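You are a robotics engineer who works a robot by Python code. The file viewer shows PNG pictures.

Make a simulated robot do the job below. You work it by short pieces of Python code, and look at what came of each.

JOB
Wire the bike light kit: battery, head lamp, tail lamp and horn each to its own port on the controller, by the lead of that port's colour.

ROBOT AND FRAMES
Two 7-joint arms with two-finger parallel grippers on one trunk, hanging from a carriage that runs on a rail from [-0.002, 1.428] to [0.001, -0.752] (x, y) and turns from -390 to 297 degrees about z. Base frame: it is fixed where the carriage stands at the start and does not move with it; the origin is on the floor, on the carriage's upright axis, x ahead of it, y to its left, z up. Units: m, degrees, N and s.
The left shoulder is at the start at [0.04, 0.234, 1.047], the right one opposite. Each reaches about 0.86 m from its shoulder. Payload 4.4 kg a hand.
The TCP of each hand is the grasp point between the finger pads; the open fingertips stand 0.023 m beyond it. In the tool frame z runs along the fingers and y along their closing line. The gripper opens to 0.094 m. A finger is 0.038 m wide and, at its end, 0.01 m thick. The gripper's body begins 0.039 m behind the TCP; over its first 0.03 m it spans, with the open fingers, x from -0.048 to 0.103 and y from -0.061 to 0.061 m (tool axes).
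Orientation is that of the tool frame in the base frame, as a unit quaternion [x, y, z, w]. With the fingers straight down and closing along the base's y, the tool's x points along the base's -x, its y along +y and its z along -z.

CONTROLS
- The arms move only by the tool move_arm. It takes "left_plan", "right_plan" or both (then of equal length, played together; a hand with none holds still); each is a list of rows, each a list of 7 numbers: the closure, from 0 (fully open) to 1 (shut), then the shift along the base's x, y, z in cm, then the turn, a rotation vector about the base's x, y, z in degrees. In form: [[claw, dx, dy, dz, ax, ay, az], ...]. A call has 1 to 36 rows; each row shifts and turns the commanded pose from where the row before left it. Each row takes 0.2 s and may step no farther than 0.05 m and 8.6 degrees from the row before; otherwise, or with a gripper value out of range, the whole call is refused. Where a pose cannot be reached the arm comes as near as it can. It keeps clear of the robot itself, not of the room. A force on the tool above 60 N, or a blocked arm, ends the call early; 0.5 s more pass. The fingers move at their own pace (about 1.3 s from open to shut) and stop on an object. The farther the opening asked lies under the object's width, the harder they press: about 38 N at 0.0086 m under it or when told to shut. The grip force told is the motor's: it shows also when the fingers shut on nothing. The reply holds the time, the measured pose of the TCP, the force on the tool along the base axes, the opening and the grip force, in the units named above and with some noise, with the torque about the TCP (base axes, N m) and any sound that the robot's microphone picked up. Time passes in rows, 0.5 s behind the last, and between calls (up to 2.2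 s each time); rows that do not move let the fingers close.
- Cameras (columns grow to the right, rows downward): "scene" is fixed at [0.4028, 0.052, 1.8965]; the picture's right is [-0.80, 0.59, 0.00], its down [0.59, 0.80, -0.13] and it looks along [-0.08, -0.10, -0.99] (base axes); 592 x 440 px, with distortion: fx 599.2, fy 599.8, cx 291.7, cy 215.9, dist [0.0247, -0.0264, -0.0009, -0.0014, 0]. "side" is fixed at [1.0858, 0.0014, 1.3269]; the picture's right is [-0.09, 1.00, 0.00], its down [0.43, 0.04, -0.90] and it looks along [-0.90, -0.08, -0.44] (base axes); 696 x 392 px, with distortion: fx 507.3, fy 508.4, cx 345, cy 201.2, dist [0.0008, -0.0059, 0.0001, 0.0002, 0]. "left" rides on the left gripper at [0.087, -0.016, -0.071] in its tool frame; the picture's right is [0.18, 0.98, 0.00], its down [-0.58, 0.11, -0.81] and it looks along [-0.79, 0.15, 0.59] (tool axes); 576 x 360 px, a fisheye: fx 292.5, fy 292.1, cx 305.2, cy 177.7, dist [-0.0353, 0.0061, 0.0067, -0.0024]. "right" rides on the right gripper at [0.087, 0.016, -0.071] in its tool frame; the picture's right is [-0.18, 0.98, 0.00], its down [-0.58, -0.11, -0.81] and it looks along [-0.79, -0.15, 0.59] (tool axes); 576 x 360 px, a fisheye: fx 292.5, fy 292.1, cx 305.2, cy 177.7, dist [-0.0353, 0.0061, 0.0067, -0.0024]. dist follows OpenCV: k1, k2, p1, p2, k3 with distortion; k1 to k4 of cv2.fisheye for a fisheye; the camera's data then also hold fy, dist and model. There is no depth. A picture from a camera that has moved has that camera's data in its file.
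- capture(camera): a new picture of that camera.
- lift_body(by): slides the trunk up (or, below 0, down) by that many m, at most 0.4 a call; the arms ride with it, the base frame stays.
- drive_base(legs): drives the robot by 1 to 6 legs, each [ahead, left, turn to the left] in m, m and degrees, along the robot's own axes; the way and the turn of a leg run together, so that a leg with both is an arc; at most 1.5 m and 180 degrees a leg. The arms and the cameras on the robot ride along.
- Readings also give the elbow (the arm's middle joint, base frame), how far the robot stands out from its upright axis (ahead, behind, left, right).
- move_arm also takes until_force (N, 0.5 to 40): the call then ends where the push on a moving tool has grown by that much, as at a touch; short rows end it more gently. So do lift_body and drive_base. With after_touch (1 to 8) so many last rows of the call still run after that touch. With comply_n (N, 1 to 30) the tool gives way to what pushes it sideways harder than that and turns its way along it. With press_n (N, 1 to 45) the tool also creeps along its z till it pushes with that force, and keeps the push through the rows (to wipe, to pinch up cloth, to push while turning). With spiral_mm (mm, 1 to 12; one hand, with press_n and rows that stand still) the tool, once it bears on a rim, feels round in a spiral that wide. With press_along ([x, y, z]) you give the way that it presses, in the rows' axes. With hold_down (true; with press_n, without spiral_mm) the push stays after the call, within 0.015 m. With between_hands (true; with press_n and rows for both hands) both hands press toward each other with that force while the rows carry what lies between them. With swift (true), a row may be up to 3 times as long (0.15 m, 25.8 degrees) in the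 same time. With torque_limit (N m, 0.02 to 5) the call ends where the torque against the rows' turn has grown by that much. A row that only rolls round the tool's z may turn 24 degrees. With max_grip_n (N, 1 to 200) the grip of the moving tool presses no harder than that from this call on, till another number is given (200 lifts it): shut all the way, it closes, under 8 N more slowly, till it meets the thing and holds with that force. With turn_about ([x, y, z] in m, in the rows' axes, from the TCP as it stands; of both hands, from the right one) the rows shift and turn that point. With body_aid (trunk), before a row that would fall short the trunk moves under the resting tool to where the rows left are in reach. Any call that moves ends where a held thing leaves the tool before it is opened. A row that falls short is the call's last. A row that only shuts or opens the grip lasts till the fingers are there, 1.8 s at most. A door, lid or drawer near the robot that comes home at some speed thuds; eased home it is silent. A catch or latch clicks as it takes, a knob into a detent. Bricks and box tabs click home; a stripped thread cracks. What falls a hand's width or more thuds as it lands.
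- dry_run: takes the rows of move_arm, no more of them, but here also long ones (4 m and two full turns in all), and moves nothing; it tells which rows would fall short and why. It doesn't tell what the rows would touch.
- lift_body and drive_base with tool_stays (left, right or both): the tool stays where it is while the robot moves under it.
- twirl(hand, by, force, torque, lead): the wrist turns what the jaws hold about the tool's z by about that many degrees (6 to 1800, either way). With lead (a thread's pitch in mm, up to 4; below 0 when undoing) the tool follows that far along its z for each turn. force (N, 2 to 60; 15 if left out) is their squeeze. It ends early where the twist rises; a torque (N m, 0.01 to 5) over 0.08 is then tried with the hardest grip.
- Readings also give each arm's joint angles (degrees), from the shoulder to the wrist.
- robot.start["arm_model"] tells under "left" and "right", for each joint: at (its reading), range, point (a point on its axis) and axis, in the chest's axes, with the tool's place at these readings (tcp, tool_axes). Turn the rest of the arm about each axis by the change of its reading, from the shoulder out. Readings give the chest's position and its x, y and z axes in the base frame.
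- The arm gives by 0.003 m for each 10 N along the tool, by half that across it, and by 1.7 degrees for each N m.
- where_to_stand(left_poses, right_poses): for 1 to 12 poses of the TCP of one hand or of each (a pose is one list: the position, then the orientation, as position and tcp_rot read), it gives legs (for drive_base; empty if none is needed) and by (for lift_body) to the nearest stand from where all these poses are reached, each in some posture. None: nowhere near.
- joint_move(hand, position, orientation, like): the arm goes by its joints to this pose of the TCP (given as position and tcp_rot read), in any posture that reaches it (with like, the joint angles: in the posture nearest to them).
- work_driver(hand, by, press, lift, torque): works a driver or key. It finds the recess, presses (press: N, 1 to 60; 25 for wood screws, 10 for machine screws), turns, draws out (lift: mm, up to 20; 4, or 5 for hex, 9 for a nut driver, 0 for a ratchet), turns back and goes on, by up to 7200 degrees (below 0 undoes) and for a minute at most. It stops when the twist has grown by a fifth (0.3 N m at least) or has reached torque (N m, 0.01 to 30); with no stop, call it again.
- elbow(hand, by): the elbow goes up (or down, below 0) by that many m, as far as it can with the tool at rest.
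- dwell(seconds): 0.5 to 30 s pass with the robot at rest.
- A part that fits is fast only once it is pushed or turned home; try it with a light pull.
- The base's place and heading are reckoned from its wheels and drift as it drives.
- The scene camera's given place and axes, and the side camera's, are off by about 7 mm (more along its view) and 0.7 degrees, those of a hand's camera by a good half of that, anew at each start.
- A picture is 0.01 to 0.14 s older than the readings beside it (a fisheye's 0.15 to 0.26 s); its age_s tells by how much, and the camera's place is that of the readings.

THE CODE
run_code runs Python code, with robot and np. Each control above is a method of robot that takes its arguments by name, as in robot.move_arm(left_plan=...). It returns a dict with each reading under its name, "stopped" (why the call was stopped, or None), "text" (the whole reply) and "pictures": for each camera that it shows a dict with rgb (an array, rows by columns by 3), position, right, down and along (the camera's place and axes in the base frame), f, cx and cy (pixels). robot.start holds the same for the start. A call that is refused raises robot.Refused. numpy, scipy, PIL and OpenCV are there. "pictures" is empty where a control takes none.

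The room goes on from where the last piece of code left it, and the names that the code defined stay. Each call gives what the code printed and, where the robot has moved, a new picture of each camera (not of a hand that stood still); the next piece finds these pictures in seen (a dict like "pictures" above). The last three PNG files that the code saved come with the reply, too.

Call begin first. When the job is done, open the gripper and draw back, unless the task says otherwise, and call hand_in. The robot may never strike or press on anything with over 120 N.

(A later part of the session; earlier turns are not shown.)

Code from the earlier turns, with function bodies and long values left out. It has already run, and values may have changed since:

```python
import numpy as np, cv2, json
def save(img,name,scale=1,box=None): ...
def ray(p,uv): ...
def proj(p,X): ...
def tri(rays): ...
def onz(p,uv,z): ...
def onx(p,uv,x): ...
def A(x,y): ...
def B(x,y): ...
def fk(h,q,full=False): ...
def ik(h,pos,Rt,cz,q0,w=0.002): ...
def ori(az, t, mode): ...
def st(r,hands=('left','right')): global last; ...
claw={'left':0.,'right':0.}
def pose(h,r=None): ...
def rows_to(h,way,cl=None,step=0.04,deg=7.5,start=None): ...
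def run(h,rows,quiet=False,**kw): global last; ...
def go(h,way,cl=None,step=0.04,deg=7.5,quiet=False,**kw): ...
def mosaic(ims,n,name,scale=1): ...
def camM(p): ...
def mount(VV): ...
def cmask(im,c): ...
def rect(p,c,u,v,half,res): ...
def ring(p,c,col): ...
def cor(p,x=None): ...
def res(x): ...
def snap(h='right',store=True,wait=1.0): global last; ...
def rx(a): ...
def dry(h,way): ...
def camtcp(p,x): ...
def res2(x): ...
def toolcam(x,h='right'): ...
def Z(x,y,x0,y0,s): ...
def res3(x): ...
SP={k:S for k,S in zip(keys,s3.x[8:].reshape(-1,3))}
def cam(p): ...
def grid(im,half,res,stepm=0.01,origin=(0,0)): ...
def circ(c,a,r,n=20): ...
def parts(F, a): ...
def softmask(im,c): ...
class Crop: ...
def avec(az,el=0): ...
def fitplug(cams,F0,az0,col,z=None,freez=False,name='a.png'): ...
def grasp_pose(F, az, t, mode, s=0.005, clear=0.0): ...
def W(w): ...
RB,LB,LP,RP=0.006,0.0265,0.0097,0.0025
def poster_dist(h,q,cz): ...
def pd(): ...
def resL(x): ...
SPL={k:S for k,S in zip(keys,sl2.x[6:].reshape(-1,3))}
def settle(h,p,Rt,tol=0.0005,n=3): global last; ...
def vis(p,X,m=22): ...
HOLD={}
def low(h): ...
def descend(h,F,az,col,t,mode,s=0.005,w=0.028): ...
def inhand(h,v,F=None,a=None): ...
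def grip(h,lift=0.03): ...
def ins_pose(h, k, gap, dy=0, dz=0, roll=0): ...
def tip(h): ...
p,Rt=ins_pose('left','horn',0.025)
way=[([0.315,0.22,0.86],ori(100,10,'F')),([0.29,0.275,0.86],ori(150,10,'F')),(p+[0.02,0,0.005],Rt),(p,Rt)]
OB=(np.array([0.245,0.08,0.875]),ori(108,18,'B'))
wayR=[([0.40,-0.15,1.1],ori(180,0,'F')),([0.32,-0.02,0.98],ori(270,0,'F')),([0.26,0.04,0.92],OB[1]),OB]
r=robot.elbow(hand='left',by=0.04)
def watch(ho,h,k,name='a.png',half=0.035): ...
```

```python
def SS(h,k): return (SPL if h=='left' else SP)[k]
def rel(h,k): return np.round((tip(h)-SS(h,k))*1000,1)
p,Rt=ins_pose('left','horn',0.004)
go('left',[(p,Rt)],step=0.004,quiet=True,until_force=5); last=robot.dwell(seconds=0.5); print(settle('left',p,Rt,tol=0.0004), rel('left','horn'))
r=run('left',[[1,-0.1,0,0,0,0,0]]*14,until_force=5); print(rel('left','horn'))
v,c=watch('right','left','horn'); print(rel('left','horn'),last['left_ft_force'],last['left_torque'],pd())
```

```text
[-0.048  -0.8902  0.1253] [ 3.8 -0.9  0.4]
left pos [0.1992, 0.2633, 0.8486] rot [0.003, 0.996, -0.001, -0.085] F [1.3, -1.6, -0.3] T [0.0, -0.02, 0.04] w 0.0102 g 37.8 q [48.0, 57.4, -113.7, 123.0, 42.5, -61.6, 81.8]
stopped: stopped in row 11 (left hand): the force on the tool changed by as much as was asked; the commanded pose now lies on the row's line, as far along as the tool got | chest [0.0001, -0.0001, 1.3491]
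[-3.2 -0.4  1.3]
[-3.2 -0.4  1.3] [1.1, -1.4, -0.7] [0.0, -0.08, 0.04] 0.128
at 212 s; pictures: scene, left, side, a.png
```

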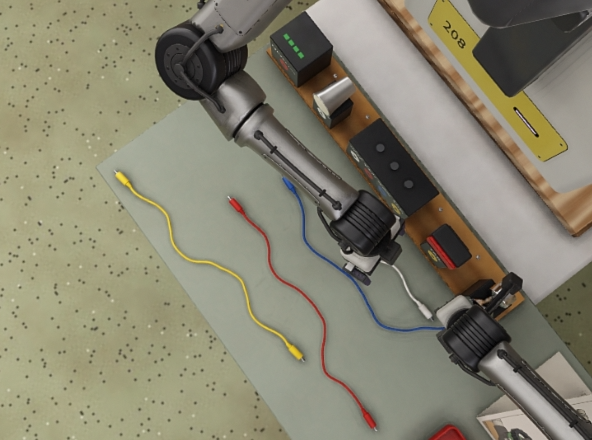

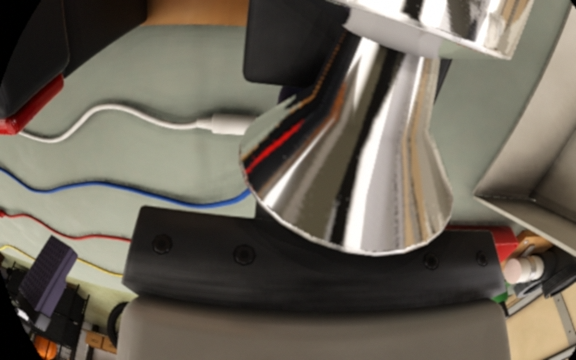

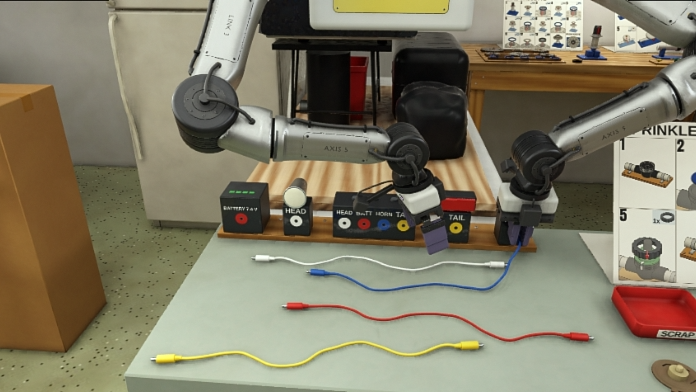

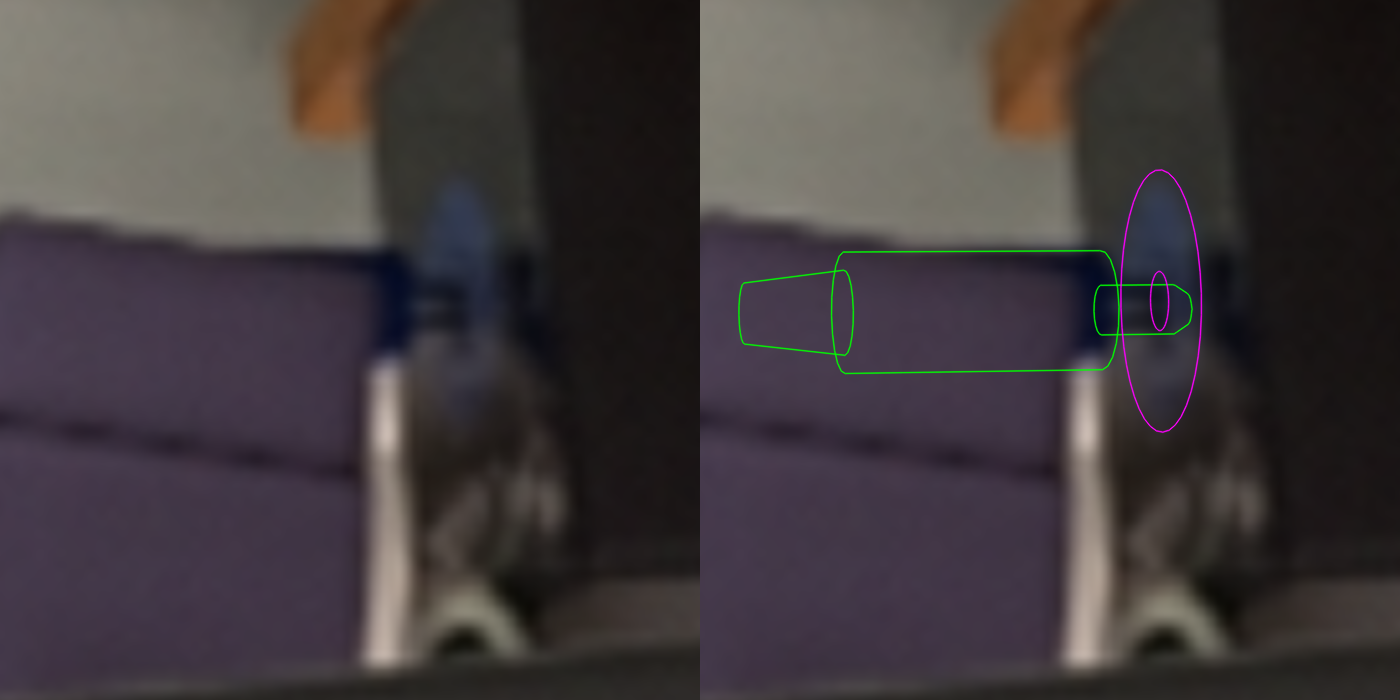

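```python
def push(h,k,n=12,fmax=20,step=0.1):
    for i in range(n):
        r=run(h,[[1,-step,0,0,0,0,0]]+[[1,0,0,0,0,0,0]]*3,quiet=True)
        f=r[h+'_ft_force']; print(rel(h,k),f,r[h+'_torque'],r[h+'_width'])
        if f[0]>fmax or abs(f[1])>12 or abs(f[2])>12 or r['stopped']: break
    return r
r=push('left','horn',12,15)
v,c=watch('right','left','horn')
```

```text
[-3.3 -0.3  1.3] [1.4, 0.9, 0.5] [0.01, -0.07, 0.01] 0.0102
[-3.2 -0.4  1.3] [4.1, -0.7, -0.4] [0.01, -0.11, 0.05] 0.0102
[-3.2 -0.5  1.4] [5.4, 0.1, -0.8] [-0.01, -0.13, -0.04] 0.0102
[-3.5 -0.4  1.3] [5.4, -0.2, -1.1] [-0.05, -0.17, 0.02] 0.0102
[-3.9  0.1  0.8] [6.8, 0.5, -1.6] [0.02, -0.17, -0.02] 0.0102
[-4.   0.   0.7] [6.6, 0.0, -1.8] [-0.01, -0.2, 0.06] 0.0102
[-4.8 -0.4  1.3] [8.4, 1.1, -2.3] [0.02, -0.23, -0.02] 0.0102
[-5.  -0.4  1.4] [9.2, -0.7, -2.1] [-0.02, -0.26, -0.03] 0.0102
[-6.1  0.   0.5] [11.1, 1.3, -2.1] [0.01, -0.34, -0.05] 0.0102
  >> heard: snap
[-6.2  0.8  0. ] [7.7, 1.5, -3.1] [0.05, -0.23, -0.02] 0.0102
[-7.8  0.1 -0.6] [7.9, -0.5, -2.7] [0.0, -0.22, -0.01] 0.0102
[-7.8  0.1 -0.6] [10.2, 0.6, -1.8] [0.0, -0.24, 0.02] 0.0102
at 224 s; pictures: scene, left, side, a.png
```

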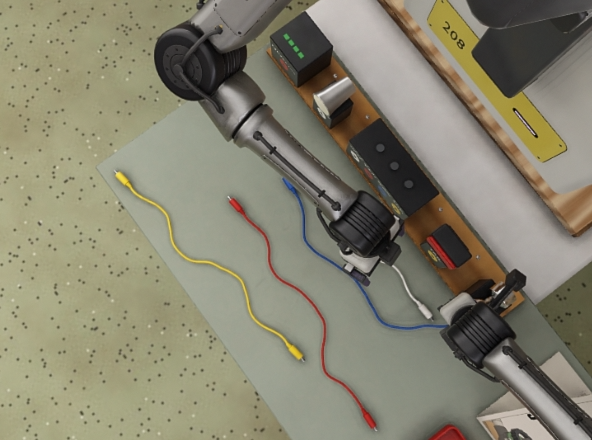

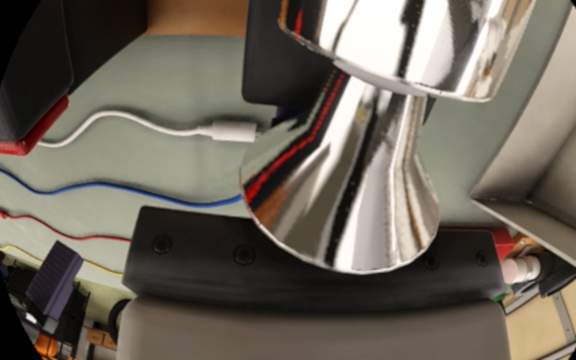

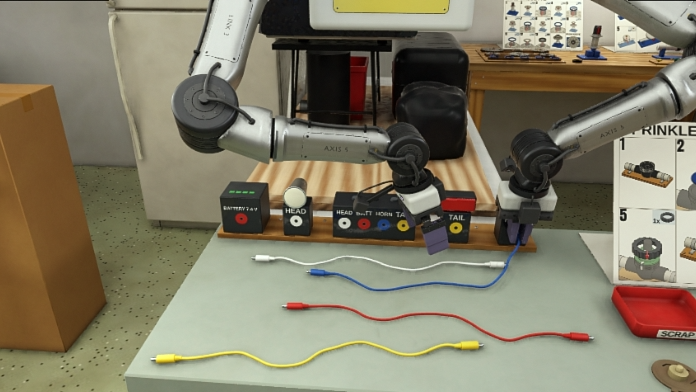

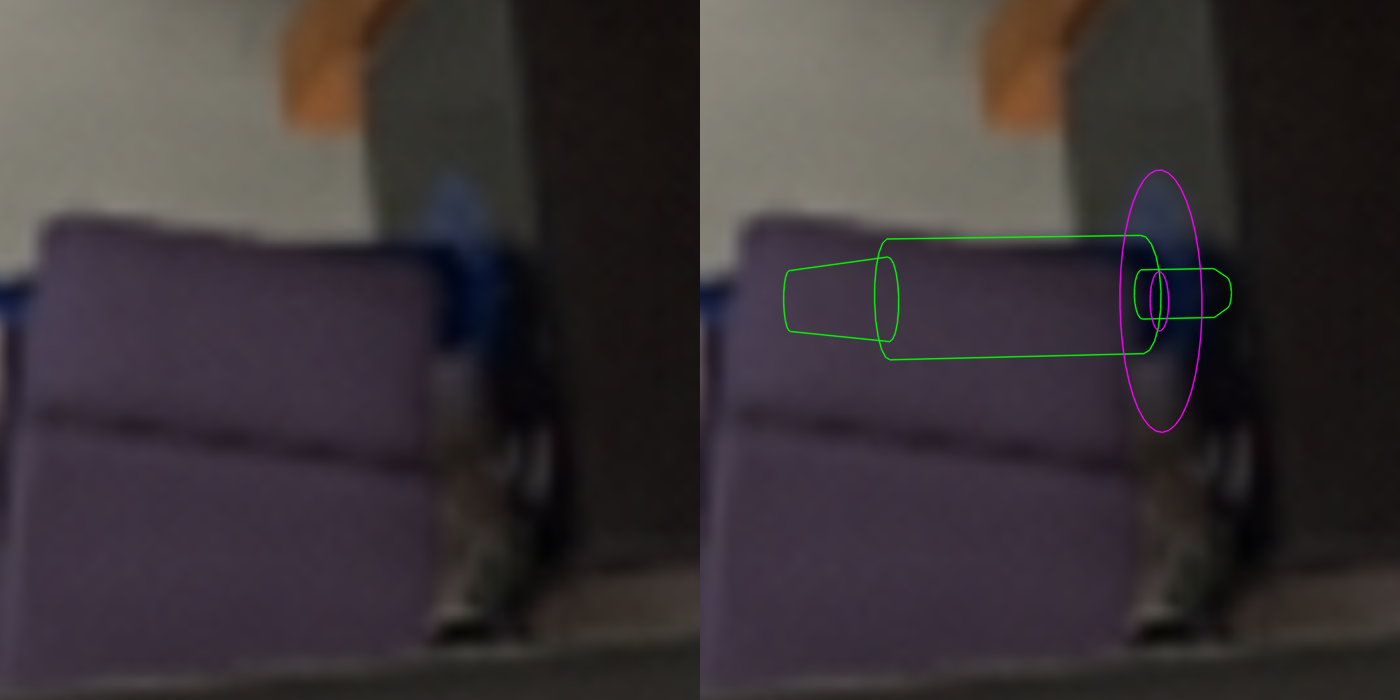

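```python
r=push('left','horn',5,15)
def relax(h,k,target=-2.5,n=25):
    for i in range(n):
        f=last[h+'_ft_force'][0]
        stp=0.2 if f>7 else 0.07
        r=run(h,[[1,stp,0,0,0,0,0]]+[[1,0,0,0,0,0,0]]*4,quiet=True)
        f=r[h+'_ft_force']; print(rel(h,k),f)
        if f[0]<target or rel(h,k)[0]>-5.0: break
print('relax'); relax('left','horn')
v,c=watch('right','left','horn')
```

```text
[-7.8  0.2 -0.6] [11.4, -0.7, -2.5] [-0.04, -0.3, 0.02] 0.0102
[-7.8  0.1 -0.6] [12.3, 0.5, -1.5] [0.0, -0.34, -0.02] 0.0102
[-7.9  0.2 -0.5] [13.4, -1.0, -1.0] [-0.03, -0.26, 0.0] 0.0102
[-7.8  0.1 -0.6] [14.4, 0.2, -0.5] [0.0, -0.34, 0.06] 0.0102
[-7.9  0.1 -0.6] [14.6, -0.1, -3.4] [-0.04, -0.36, 0.07] 0.0102
relax
[-7.8  0.1 -0.6] [13.4, -0.8, -3.6]
[-7.9 -0.  -0.5] [11.8, -0.4, -2.4]
[-7.9 -0.  -0.5] [7.8, -0.7, -2.4]
[-7.8  0.1 -0.5] [6.1, -0.2, -1.9]
[-7.9  0.1 -0.4] [4.7, 0.6, -0.9]
[-7.8  0.1 -0.5] [2.6, -0.4, -1.3]
[-7.9  0.  -0.3] [2.6, 0.0, -1.2]
[-7.8  0.1 -0.3] [1.8, -1.7, -2.1]
[-7.8  0.1 -0.3] [0.8, -0.4, -0.2]
[-7.8  0.1 -0.4] [-1.7, -2.0, 0.5]
[-7.8 -0.  -0.3] [-3.4, -0.3, 1.0]
at 241 s; pictures: scene, side, a.png
```

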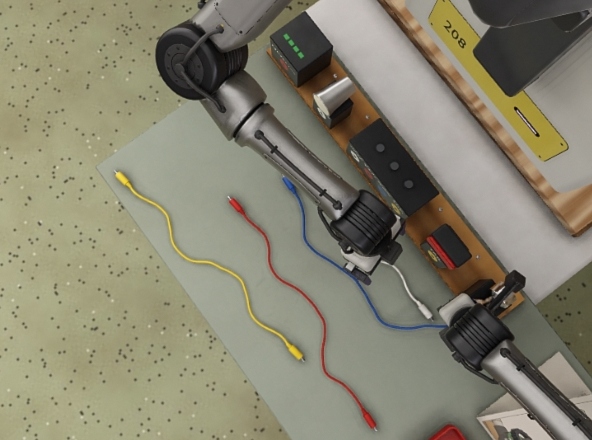

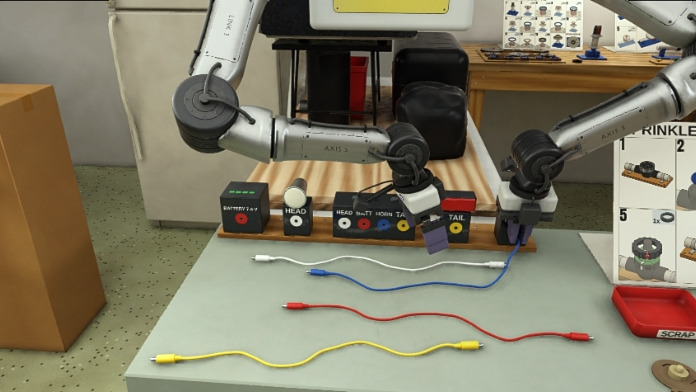

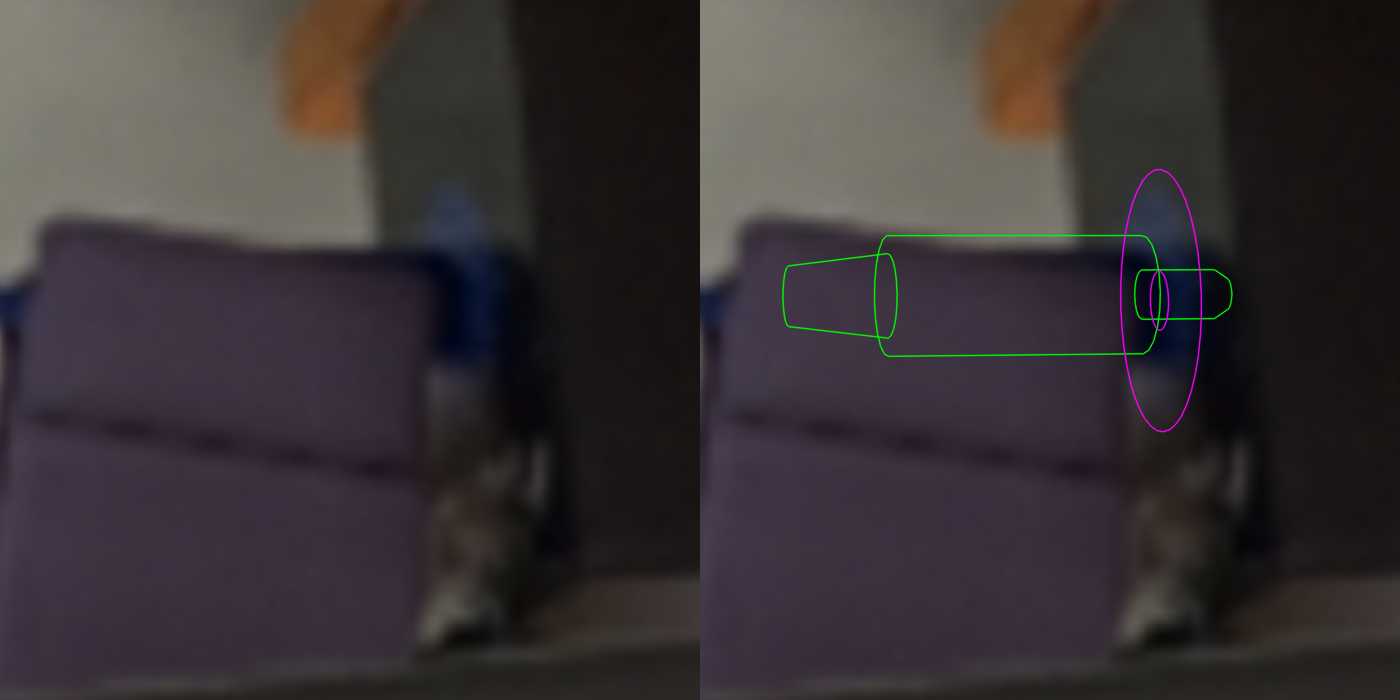

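```python
def release(h,k):
    for i in range(6):
        if last[h+'_ft_force'][0]>0.5: break
        r=run(h,[[1,-0.08,0,0,0,0,0]]+[[1,0,0,0,0,0,0]]*3,quiet=True)
    print('before opening',last[h+'_ft_force'])
    run(h,[[W(0.022),0,0,0,0,0,0]]*3,quiet=True)
    r=run(h,[[claw[h],0.2,0,0.4,0,0,0]]*7,until_force=6,quiet=True)
    if not r['stopped']: run(h,[[claw[h],1.0,0,1.0,0,0,0]]*5)
release('left','horn'); print(pd())
def look(ho,k,name='a.png',half=0.035,v=None):
    v=snap(ho,store=False) if v is None else v; S=SS(ho,k)
    c=Crop(cam(v),S+[0.015,0,0.0],half=half,N=600)
    im=c.draw(S,np.array([-1.,0,0]))
    cv2.polylines(im,[(c.px(circ(S,np.array([1.,0,0]),0.0133,40))*16).astype(np.int32)],True,(255,0,255),1,cv2.LINE_AA,4)
    out=np.hstack([c.im,im])
    if name: save(out,name)
    return out
_=look('right','horn')
```

```text
before opening [3.1, 0.3, -0.2]
left pos [0.2568, 0.2628, 0.9272] rot [0.004, 0.996, -0.001, -0.089] F [0.2, 0.2, 0.5] T [-0.01, 0.0, 0.0] w 0.0222 g 0.0 q [58.8, 60.7, -109.1, 128.9, 56.6, -68.9, 75.9]
stopped: None | chest [0.0001, -0.0003, 1.3499]
0.176
at 251 s; pictures: scene, left, side, a.png
```

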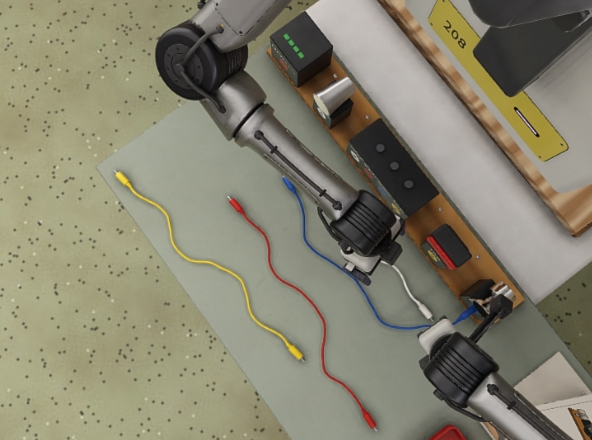

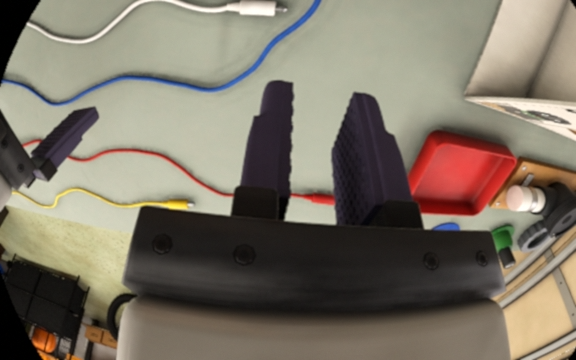

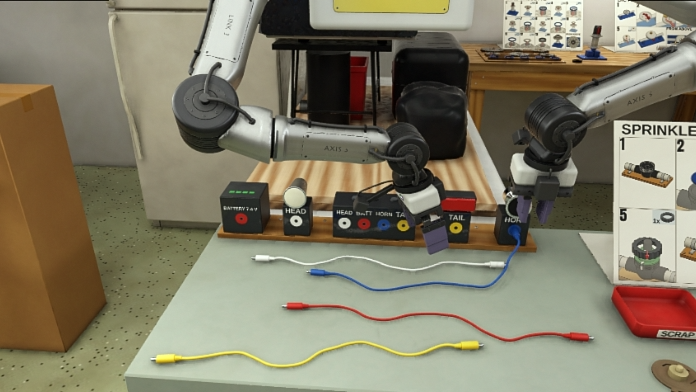

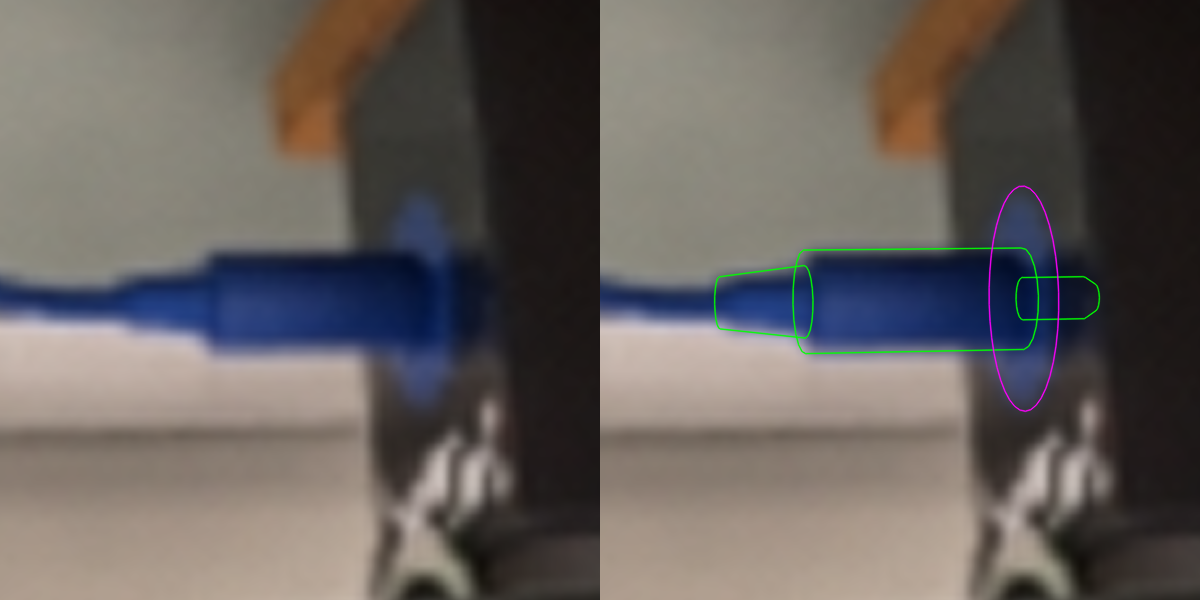

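```python
go('right',[([0.28,0.0,0.96],ori(120,10,'B')),([0.34,-0.15,1.02],ori(270,0,'F')),([0.36,-0.36,1.05],ori(240,0,'F'))])
def scene(): return robot.capture(camera='scene')['pictures']['scene']
def topview(p=None,name='a.png',z=0.786):
    p=scene() if p is None else p
    im,X=rect(p,(0.35,0.0,z),(0,1,0),(1,0,0),(0.42,0.27),0.0006)
    im=im.copy();ov=im.copy()
    for y in np.arange(-0.4,0.41,0.05):
        u=int(round((y+0.42)/0.0006));cv2.line(ov,(u,0),(u,im.shape[0]),(0,0,0),1);cv2.putText(im,'%.2f'%y,(u+2,im.shape[0]-5),0,0.45,(0,0,0),1)
    for x in np.arange(0.1,0.61,0.05):
        v=int(round((x-0.08)/0.0006));cv2.line(ov,(0,v),(im.shape[1],v),(0,0,0),1);cv2.putText(im,'%.2f'%x,(2,v-3),0,0.45,(255,255,255),1)
    save(cv2.addWeighted(ov,0.18,im,0.82,0),name); return p
def TV(u,v): return np.array([0.08+v*0.0006,-0.42+u*0.0006,0.786])
sc=topview()
```

```text
right pos [0.3614, -0.359, 1.052] rot [-0.498, 0.867, 0.002, 0.0] F [-0.1, -0.6, 0.1] T [0.0, -0.01, -0.02] w 0.0938 g 0.1 q [67.3, 76.5, -90.4, 126.9, 72.0, -75.3, -7.0]
stopped: None | chest [-0.001, -0.0, 1.3524]
at 254 s; pictures: scene, right, side, a.png
```

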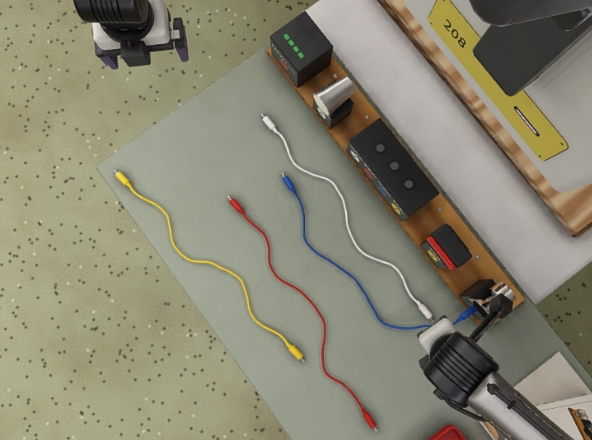

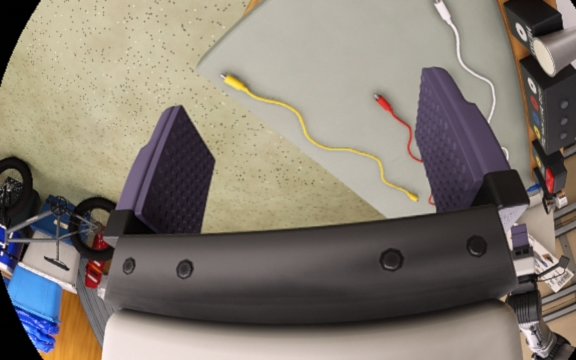

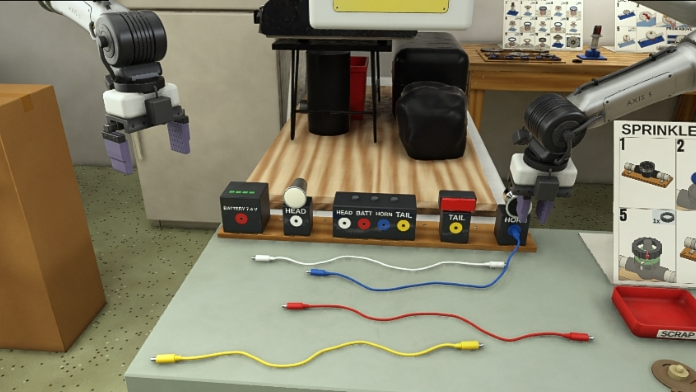

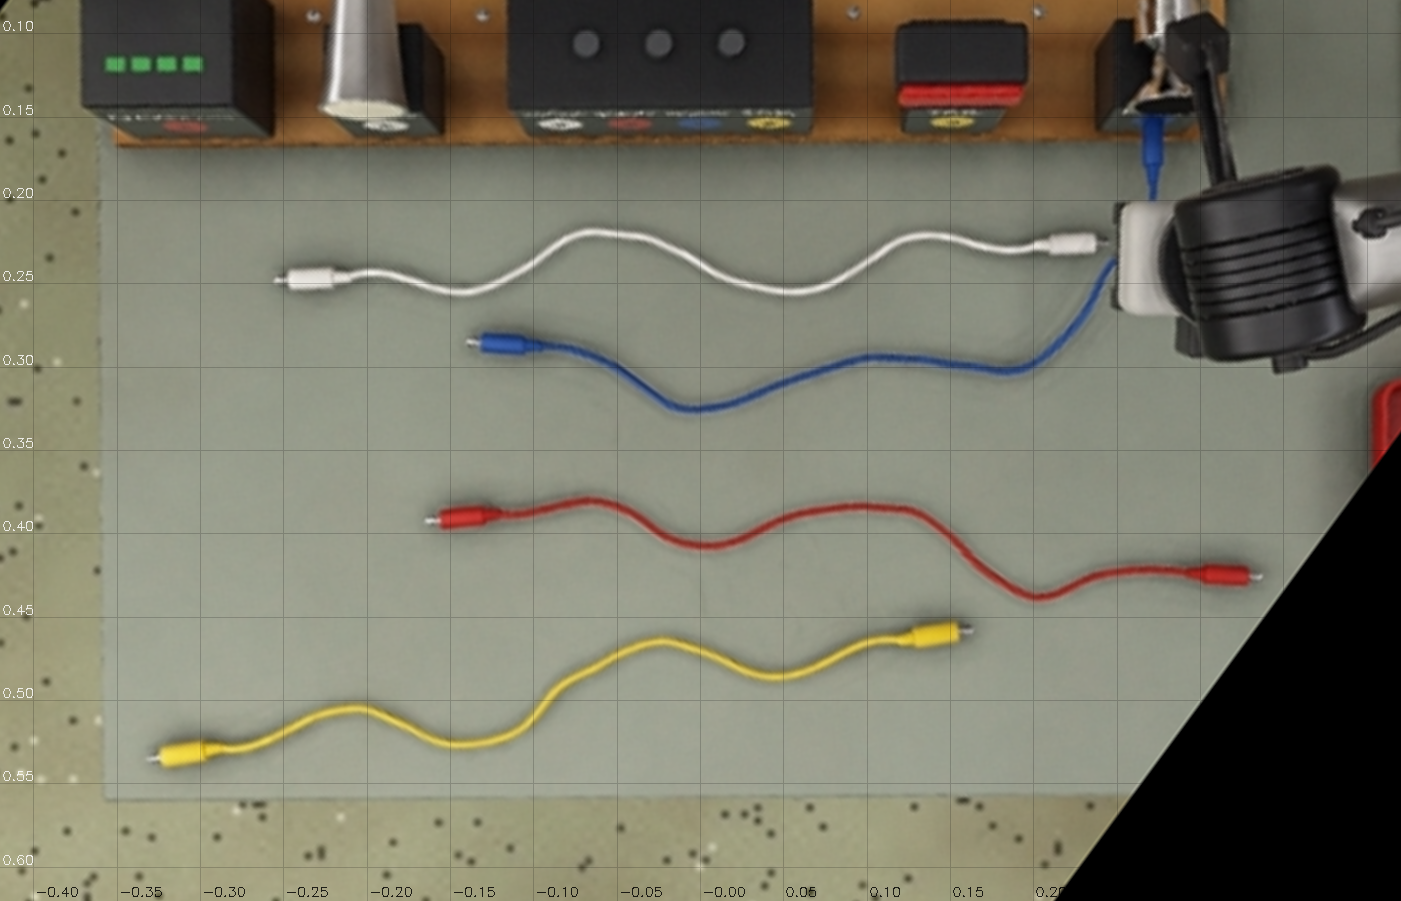

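```python
RB,LB,LP,RP=0.0058,0.0257,0.0097,0.0025
def hover(h,Fg,azg,col,t,mode,via=(),dz=0.035):
    p,Rt=grasp_pose(Fg,azg,t,mode)
    way=list(via)+[(p+[0,0,0.09],Rt),(p+[0,0,dz],Rt)]
    d=dry(h,way+[(p,Rt)])
    if 'every row' not in d['text']: return None,None
    go(h,way,cl=W(0.028),step=0.03)
    if h=='left': print('poster',pd())
    v=snap(h,store=False); F,az=fitplug([cam(v)],Fg,azg,col,name='c.png'); print(F,round(az,1)); return F,az
F,az=hover('left',TV(482,342)+[0.002,0.004,0],268,'blue',5,'B',via=[([0.30,0.15,0.95],ori(180,0,'F')),([0.30,0.0,0.93],ori(90,0,'F'))])
```

```text
every row is in reach
left pos [0.2874, -0.1005, 0.8391] rot [0.72, 0.693, -0.029, 0.028] F [0.3, -0.7, -0.7] T [0.0, 0.0, 0.0] w 0.0284 g 0.1 q [59.2, -1.3, -118.9, 91.5, 54.0, -62.5, 16.6]
stopped: None | chest [0.0009, 0.0006, 1.3496]
poster 0.308
[ 0.2862 -0.1267  0.786 ] 266.0
at 260 s; pictures: scene, left, side, c.png
```

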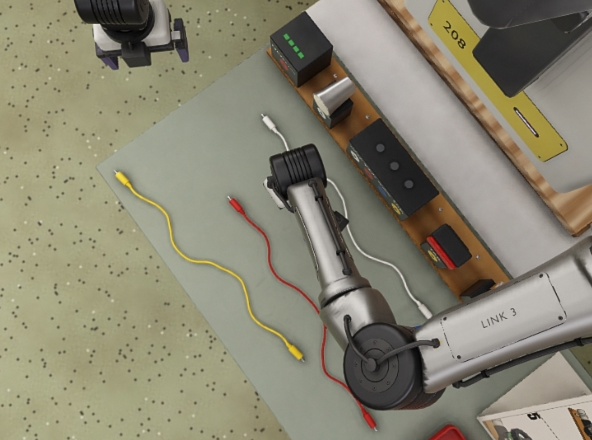

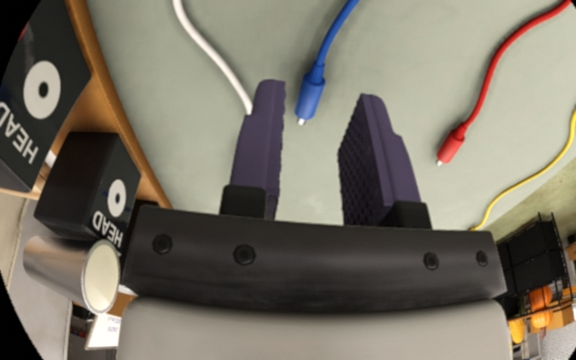

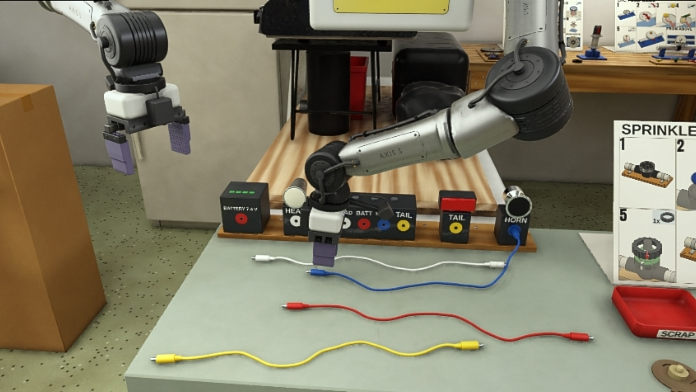

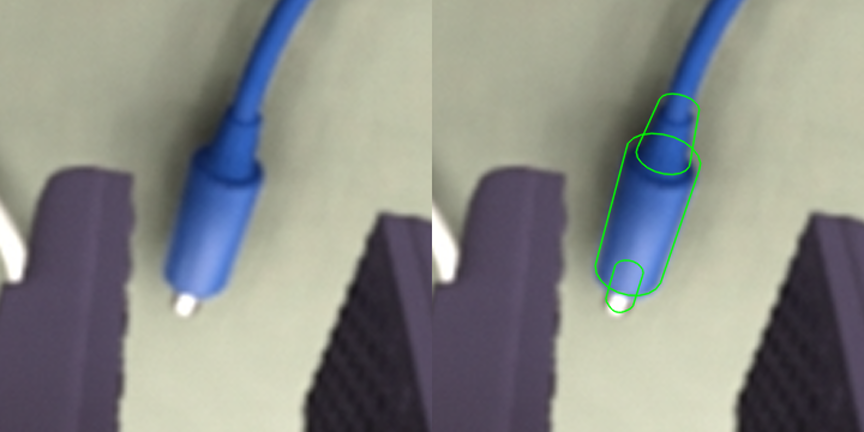

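```python
_sm=softmask
def softmask(im,c):
    f=im.astype(np.float32)+6;r,g,b=f[...,0],f[...,1],f[...,2]
    if c=='blue': return np.clip(((b-np.maximum(r,g))/b-0.12)/0.14,0,1)*np.clip(((g-r)/b-0.02)/0.05,0,1)
    return _sm(im,c)
LB=0.025
F,az=descend('left',F,az,'blue',5,'B',s=0.005)
```

```text
refit [ 0.2856 -0.1269  0.786 ] 266.6
settle [-1.5681  1.1729 -0.4684]
left pos [0.2858, -0.1008, 0.8052] rot [0.726, 0.686, -0.032, 0.032] F [-0.3, 0.0, -0.3] T [0.01, -0.01, 0.02] w 0.0284 g 0.1 q [56.3, -2.3, -121.0, 85.8, 52.6, -58.3, 13.8]
stopped: stopped in row 8 (left hand): the force on the tool changed by as much as was asked; the commanded pose now lies on the row's line, as far along as the tool got | chest [0.0009, 0.0005, 1.3492]
lowest 0.7806 F [0.1, -0.6, 0.3]
in tool [-0.0245  0.0012  0.0211] [-0.9959 -0.0057  0.0904] sticks out 0.0053
at 269 s; pictures: scene, left, side, a.png
```

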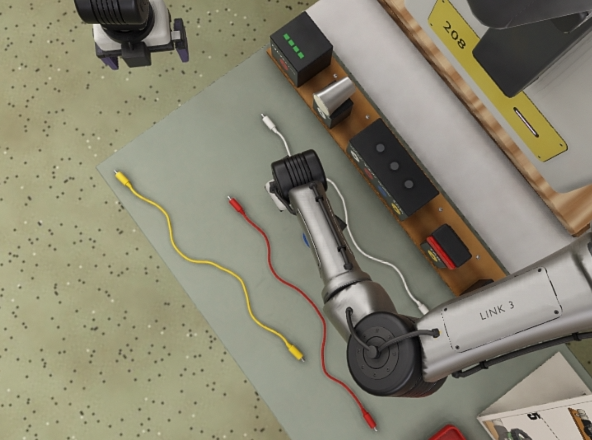

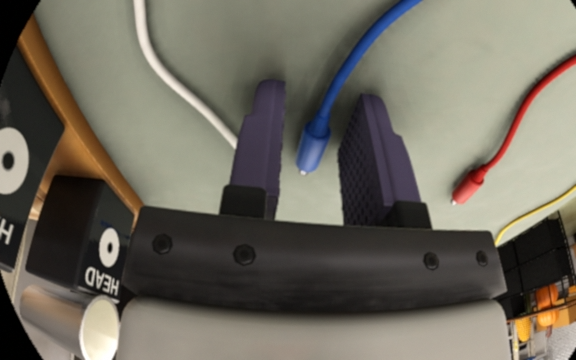

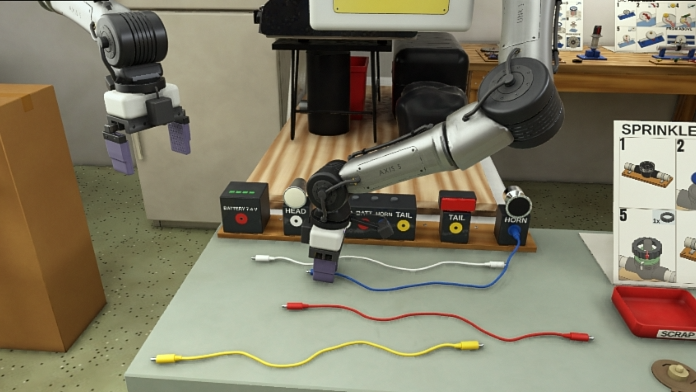

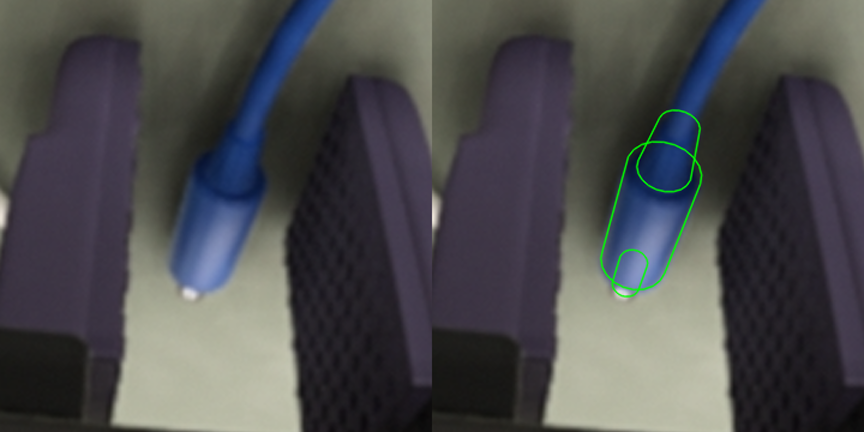

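```python
grip('left',0.04)
r=go('left',[([0.33,-0.03,0.89],ori(262,5,'B')),([0.40,0.08,0.93],ori(260,5,'B')),([0.44,0.17,0.95],ori(260,5,'B'))],step=0.012,until_force=6); print(pd())
```

```text
left pos [0.2858, -0.1005, 0.8052] rot [0.727, 0.685, -0.03, 0.032] F [-0.5, 0.1, -0.1] T [-0.01, 0.01, 0.04] w 0.0106 g 38.3 q [56.3, -2.3, -121.0, 85.8, 52.5, -58.5, 14.0]
stopped: None | chest [0.0009, 0.0005, 1.3492]
left pos [0.2856, -0.0996, 0.844] rot [0.727, 0.686, -0.029, 0.033] F [0.1, 0.0, 0.2] T [-0.01, 0.01, -0.01] w 0.0106 g 38.1 q [59.7, -1.0, -118.8, 92.6, 53.7, -62.6, 16.1]
stopped: None | chest [0.0008, 0.0005, 1.3492]
left pos [0.4386, 0.1701, 0.9501] rot [0.766, 0.642, -0.033, 0.029] F [1.3, 0.2, -0.4] T [-0.01, -0.02, -0.01] w 0.0106 g 37.8 q [83.0, 37.6, -121.5, 107.2, 74.2, -53.5, -25.0]
stopped: None | chest [-0.0002, -0.0002, 1.3461]
0.304
at 287 s; pictures: scene, left, side, b.png
```

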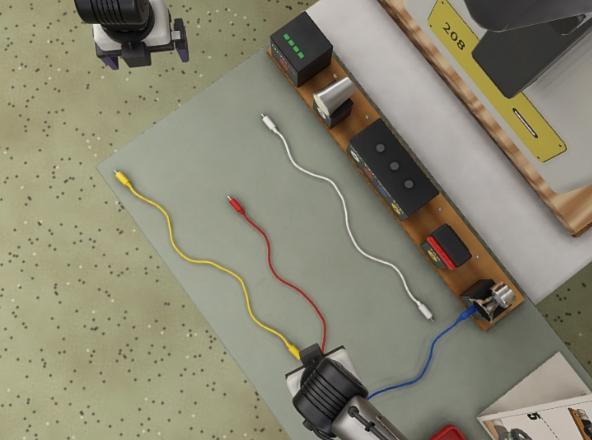

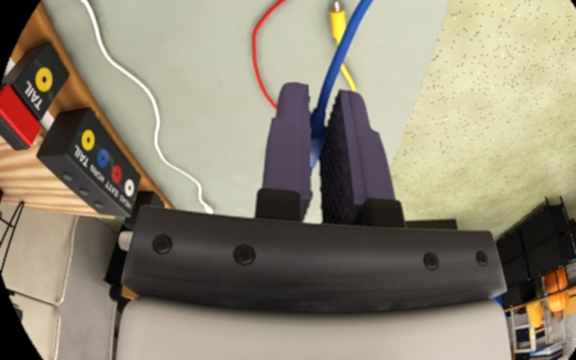

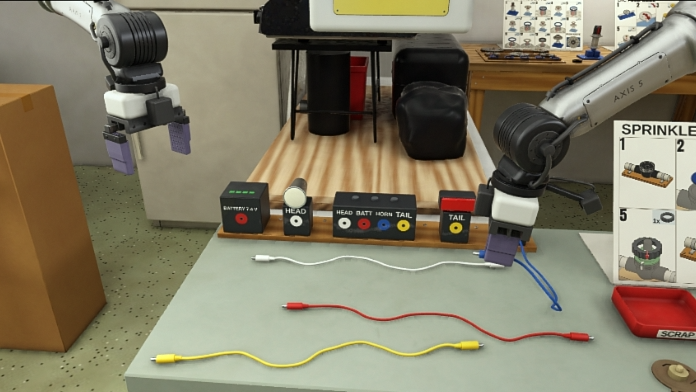

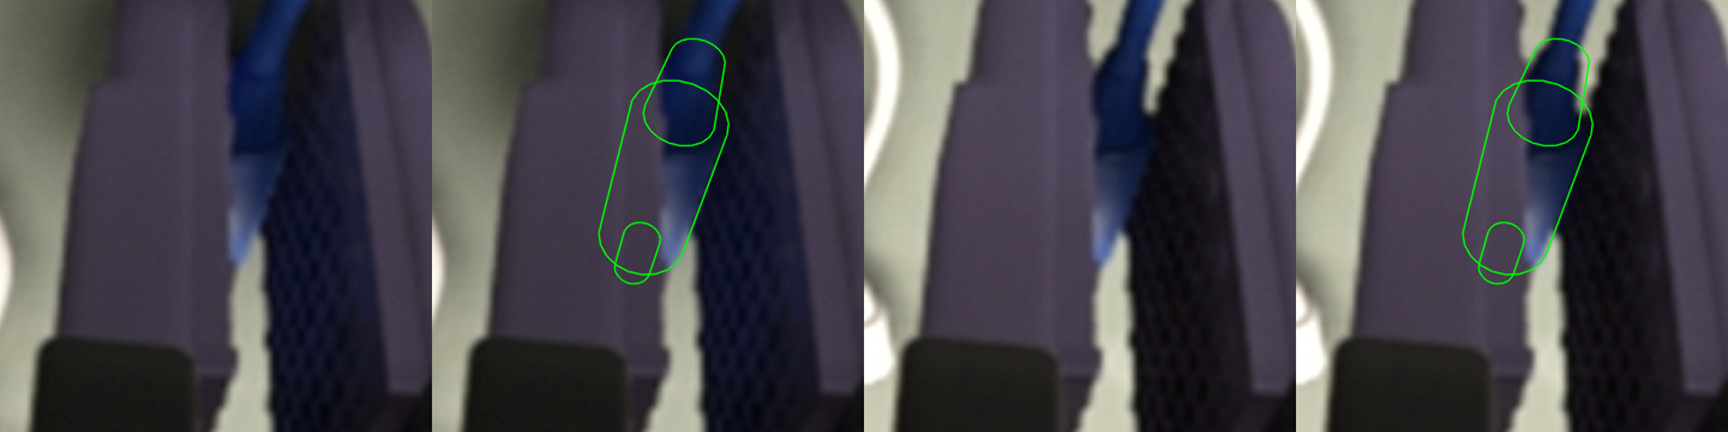

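```python
RB,LB=0.0062,0.026
F,az=hover('right',TV(289,279)+[0.001,0.004,0],272,'white',10,'F')
```

```text
every row is in reach
right pos [0.2483, -0.2147, 0.8411] rot [0.717, -0.692, 0.061, 0.06] F [0.4, -0.1, 0.1] T [-0.01, 0.0, 0.0] w 0.0282 g 0.1 q [47.7, 45.2, -110.9, 120.0, 34.5, -77.7, 0.6]
stopped: None | chest [0.0006, 0.0005, 1.3481]
[ 0.249  -0.2424  0.7864] 272.5
at 291 s; pictures: scene, right, side, c.png
```

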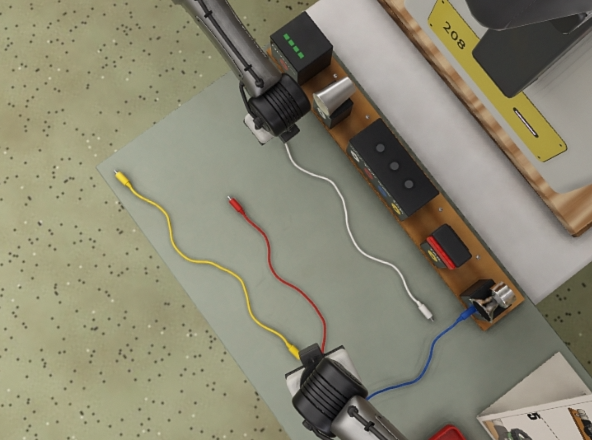

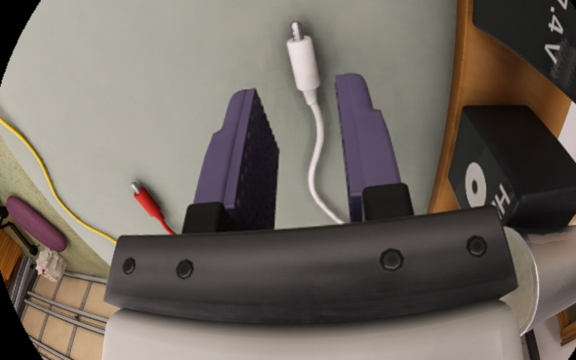

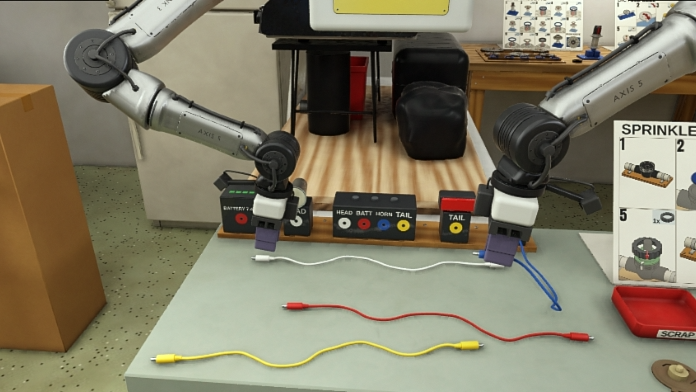

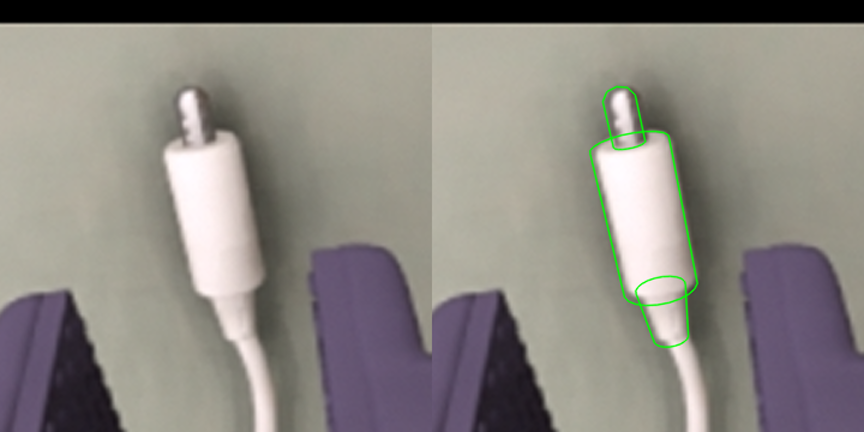

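```python
RB,LB=0.0059,0.0255
F,az=descend('right',F,az,'white',10,'F',s=0.006)
if abs(HOLD['right']['F'][1])<0.003 and low('right')<0.782: grip('right',0.045)
```

```text
refit [ 0.2479 -0.2431  0.7861] 272.7
settle [0.5463 0.1712 0.5501]
right pos [0.2477, -0.2155, 0.8061] rot [0.72, -0.688, 0.062, 0.061] F [0.4, 0.5, -1.2] T [0.01, 0.02, 0.04] w 0.0282 g 0.0 q [45.0, 43.0, -111.2, 113.7, 32.6, -73.8, -0.5]
stopped: stopped in row 7 (right hand): the force on the tool changed by as much as was asked; the commanded pose now lies on the row's line, as far along as the tool got | chest [0.0005, 0.0004, 1.348]
lowest 0.7802 F [0.6, 0.1, 0.2]
in tool [0.0239 0.0012 0.0246] [ 0.9848 -0.0138  0.1733] sticks out 0.0051
right pos [0.2477, -0.2155, 0.8062] rot [0.72, -0.689, 0.062, 0.062] F [0.7, 0.8, 0.1] T [0.0, 0.03, 0.02] w 0.0102 g 38.1 q [45.1, 42.9, -111.2, 113.6, 33.0, -74.1, -0.6]
stopped: None | chest [0.0005, 0.0004, 1.3481]
right pos [0.2484, -0.2141, 0.8515] rot [0.72, -0.689, 0.062, 0.062] F [-0.1, 0.7, -0.5] T [0.0, -0.04, -0.02] w 0.0102 g 38.5 q [47.9, 45.7, -109.9, 121.7, 35.2, -79.5, 0.0]
stopped: None | chest [0.0005, 0.0003, 1.3481]
at 302 s; pictures: scene, right, side, a.png, b.png
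```

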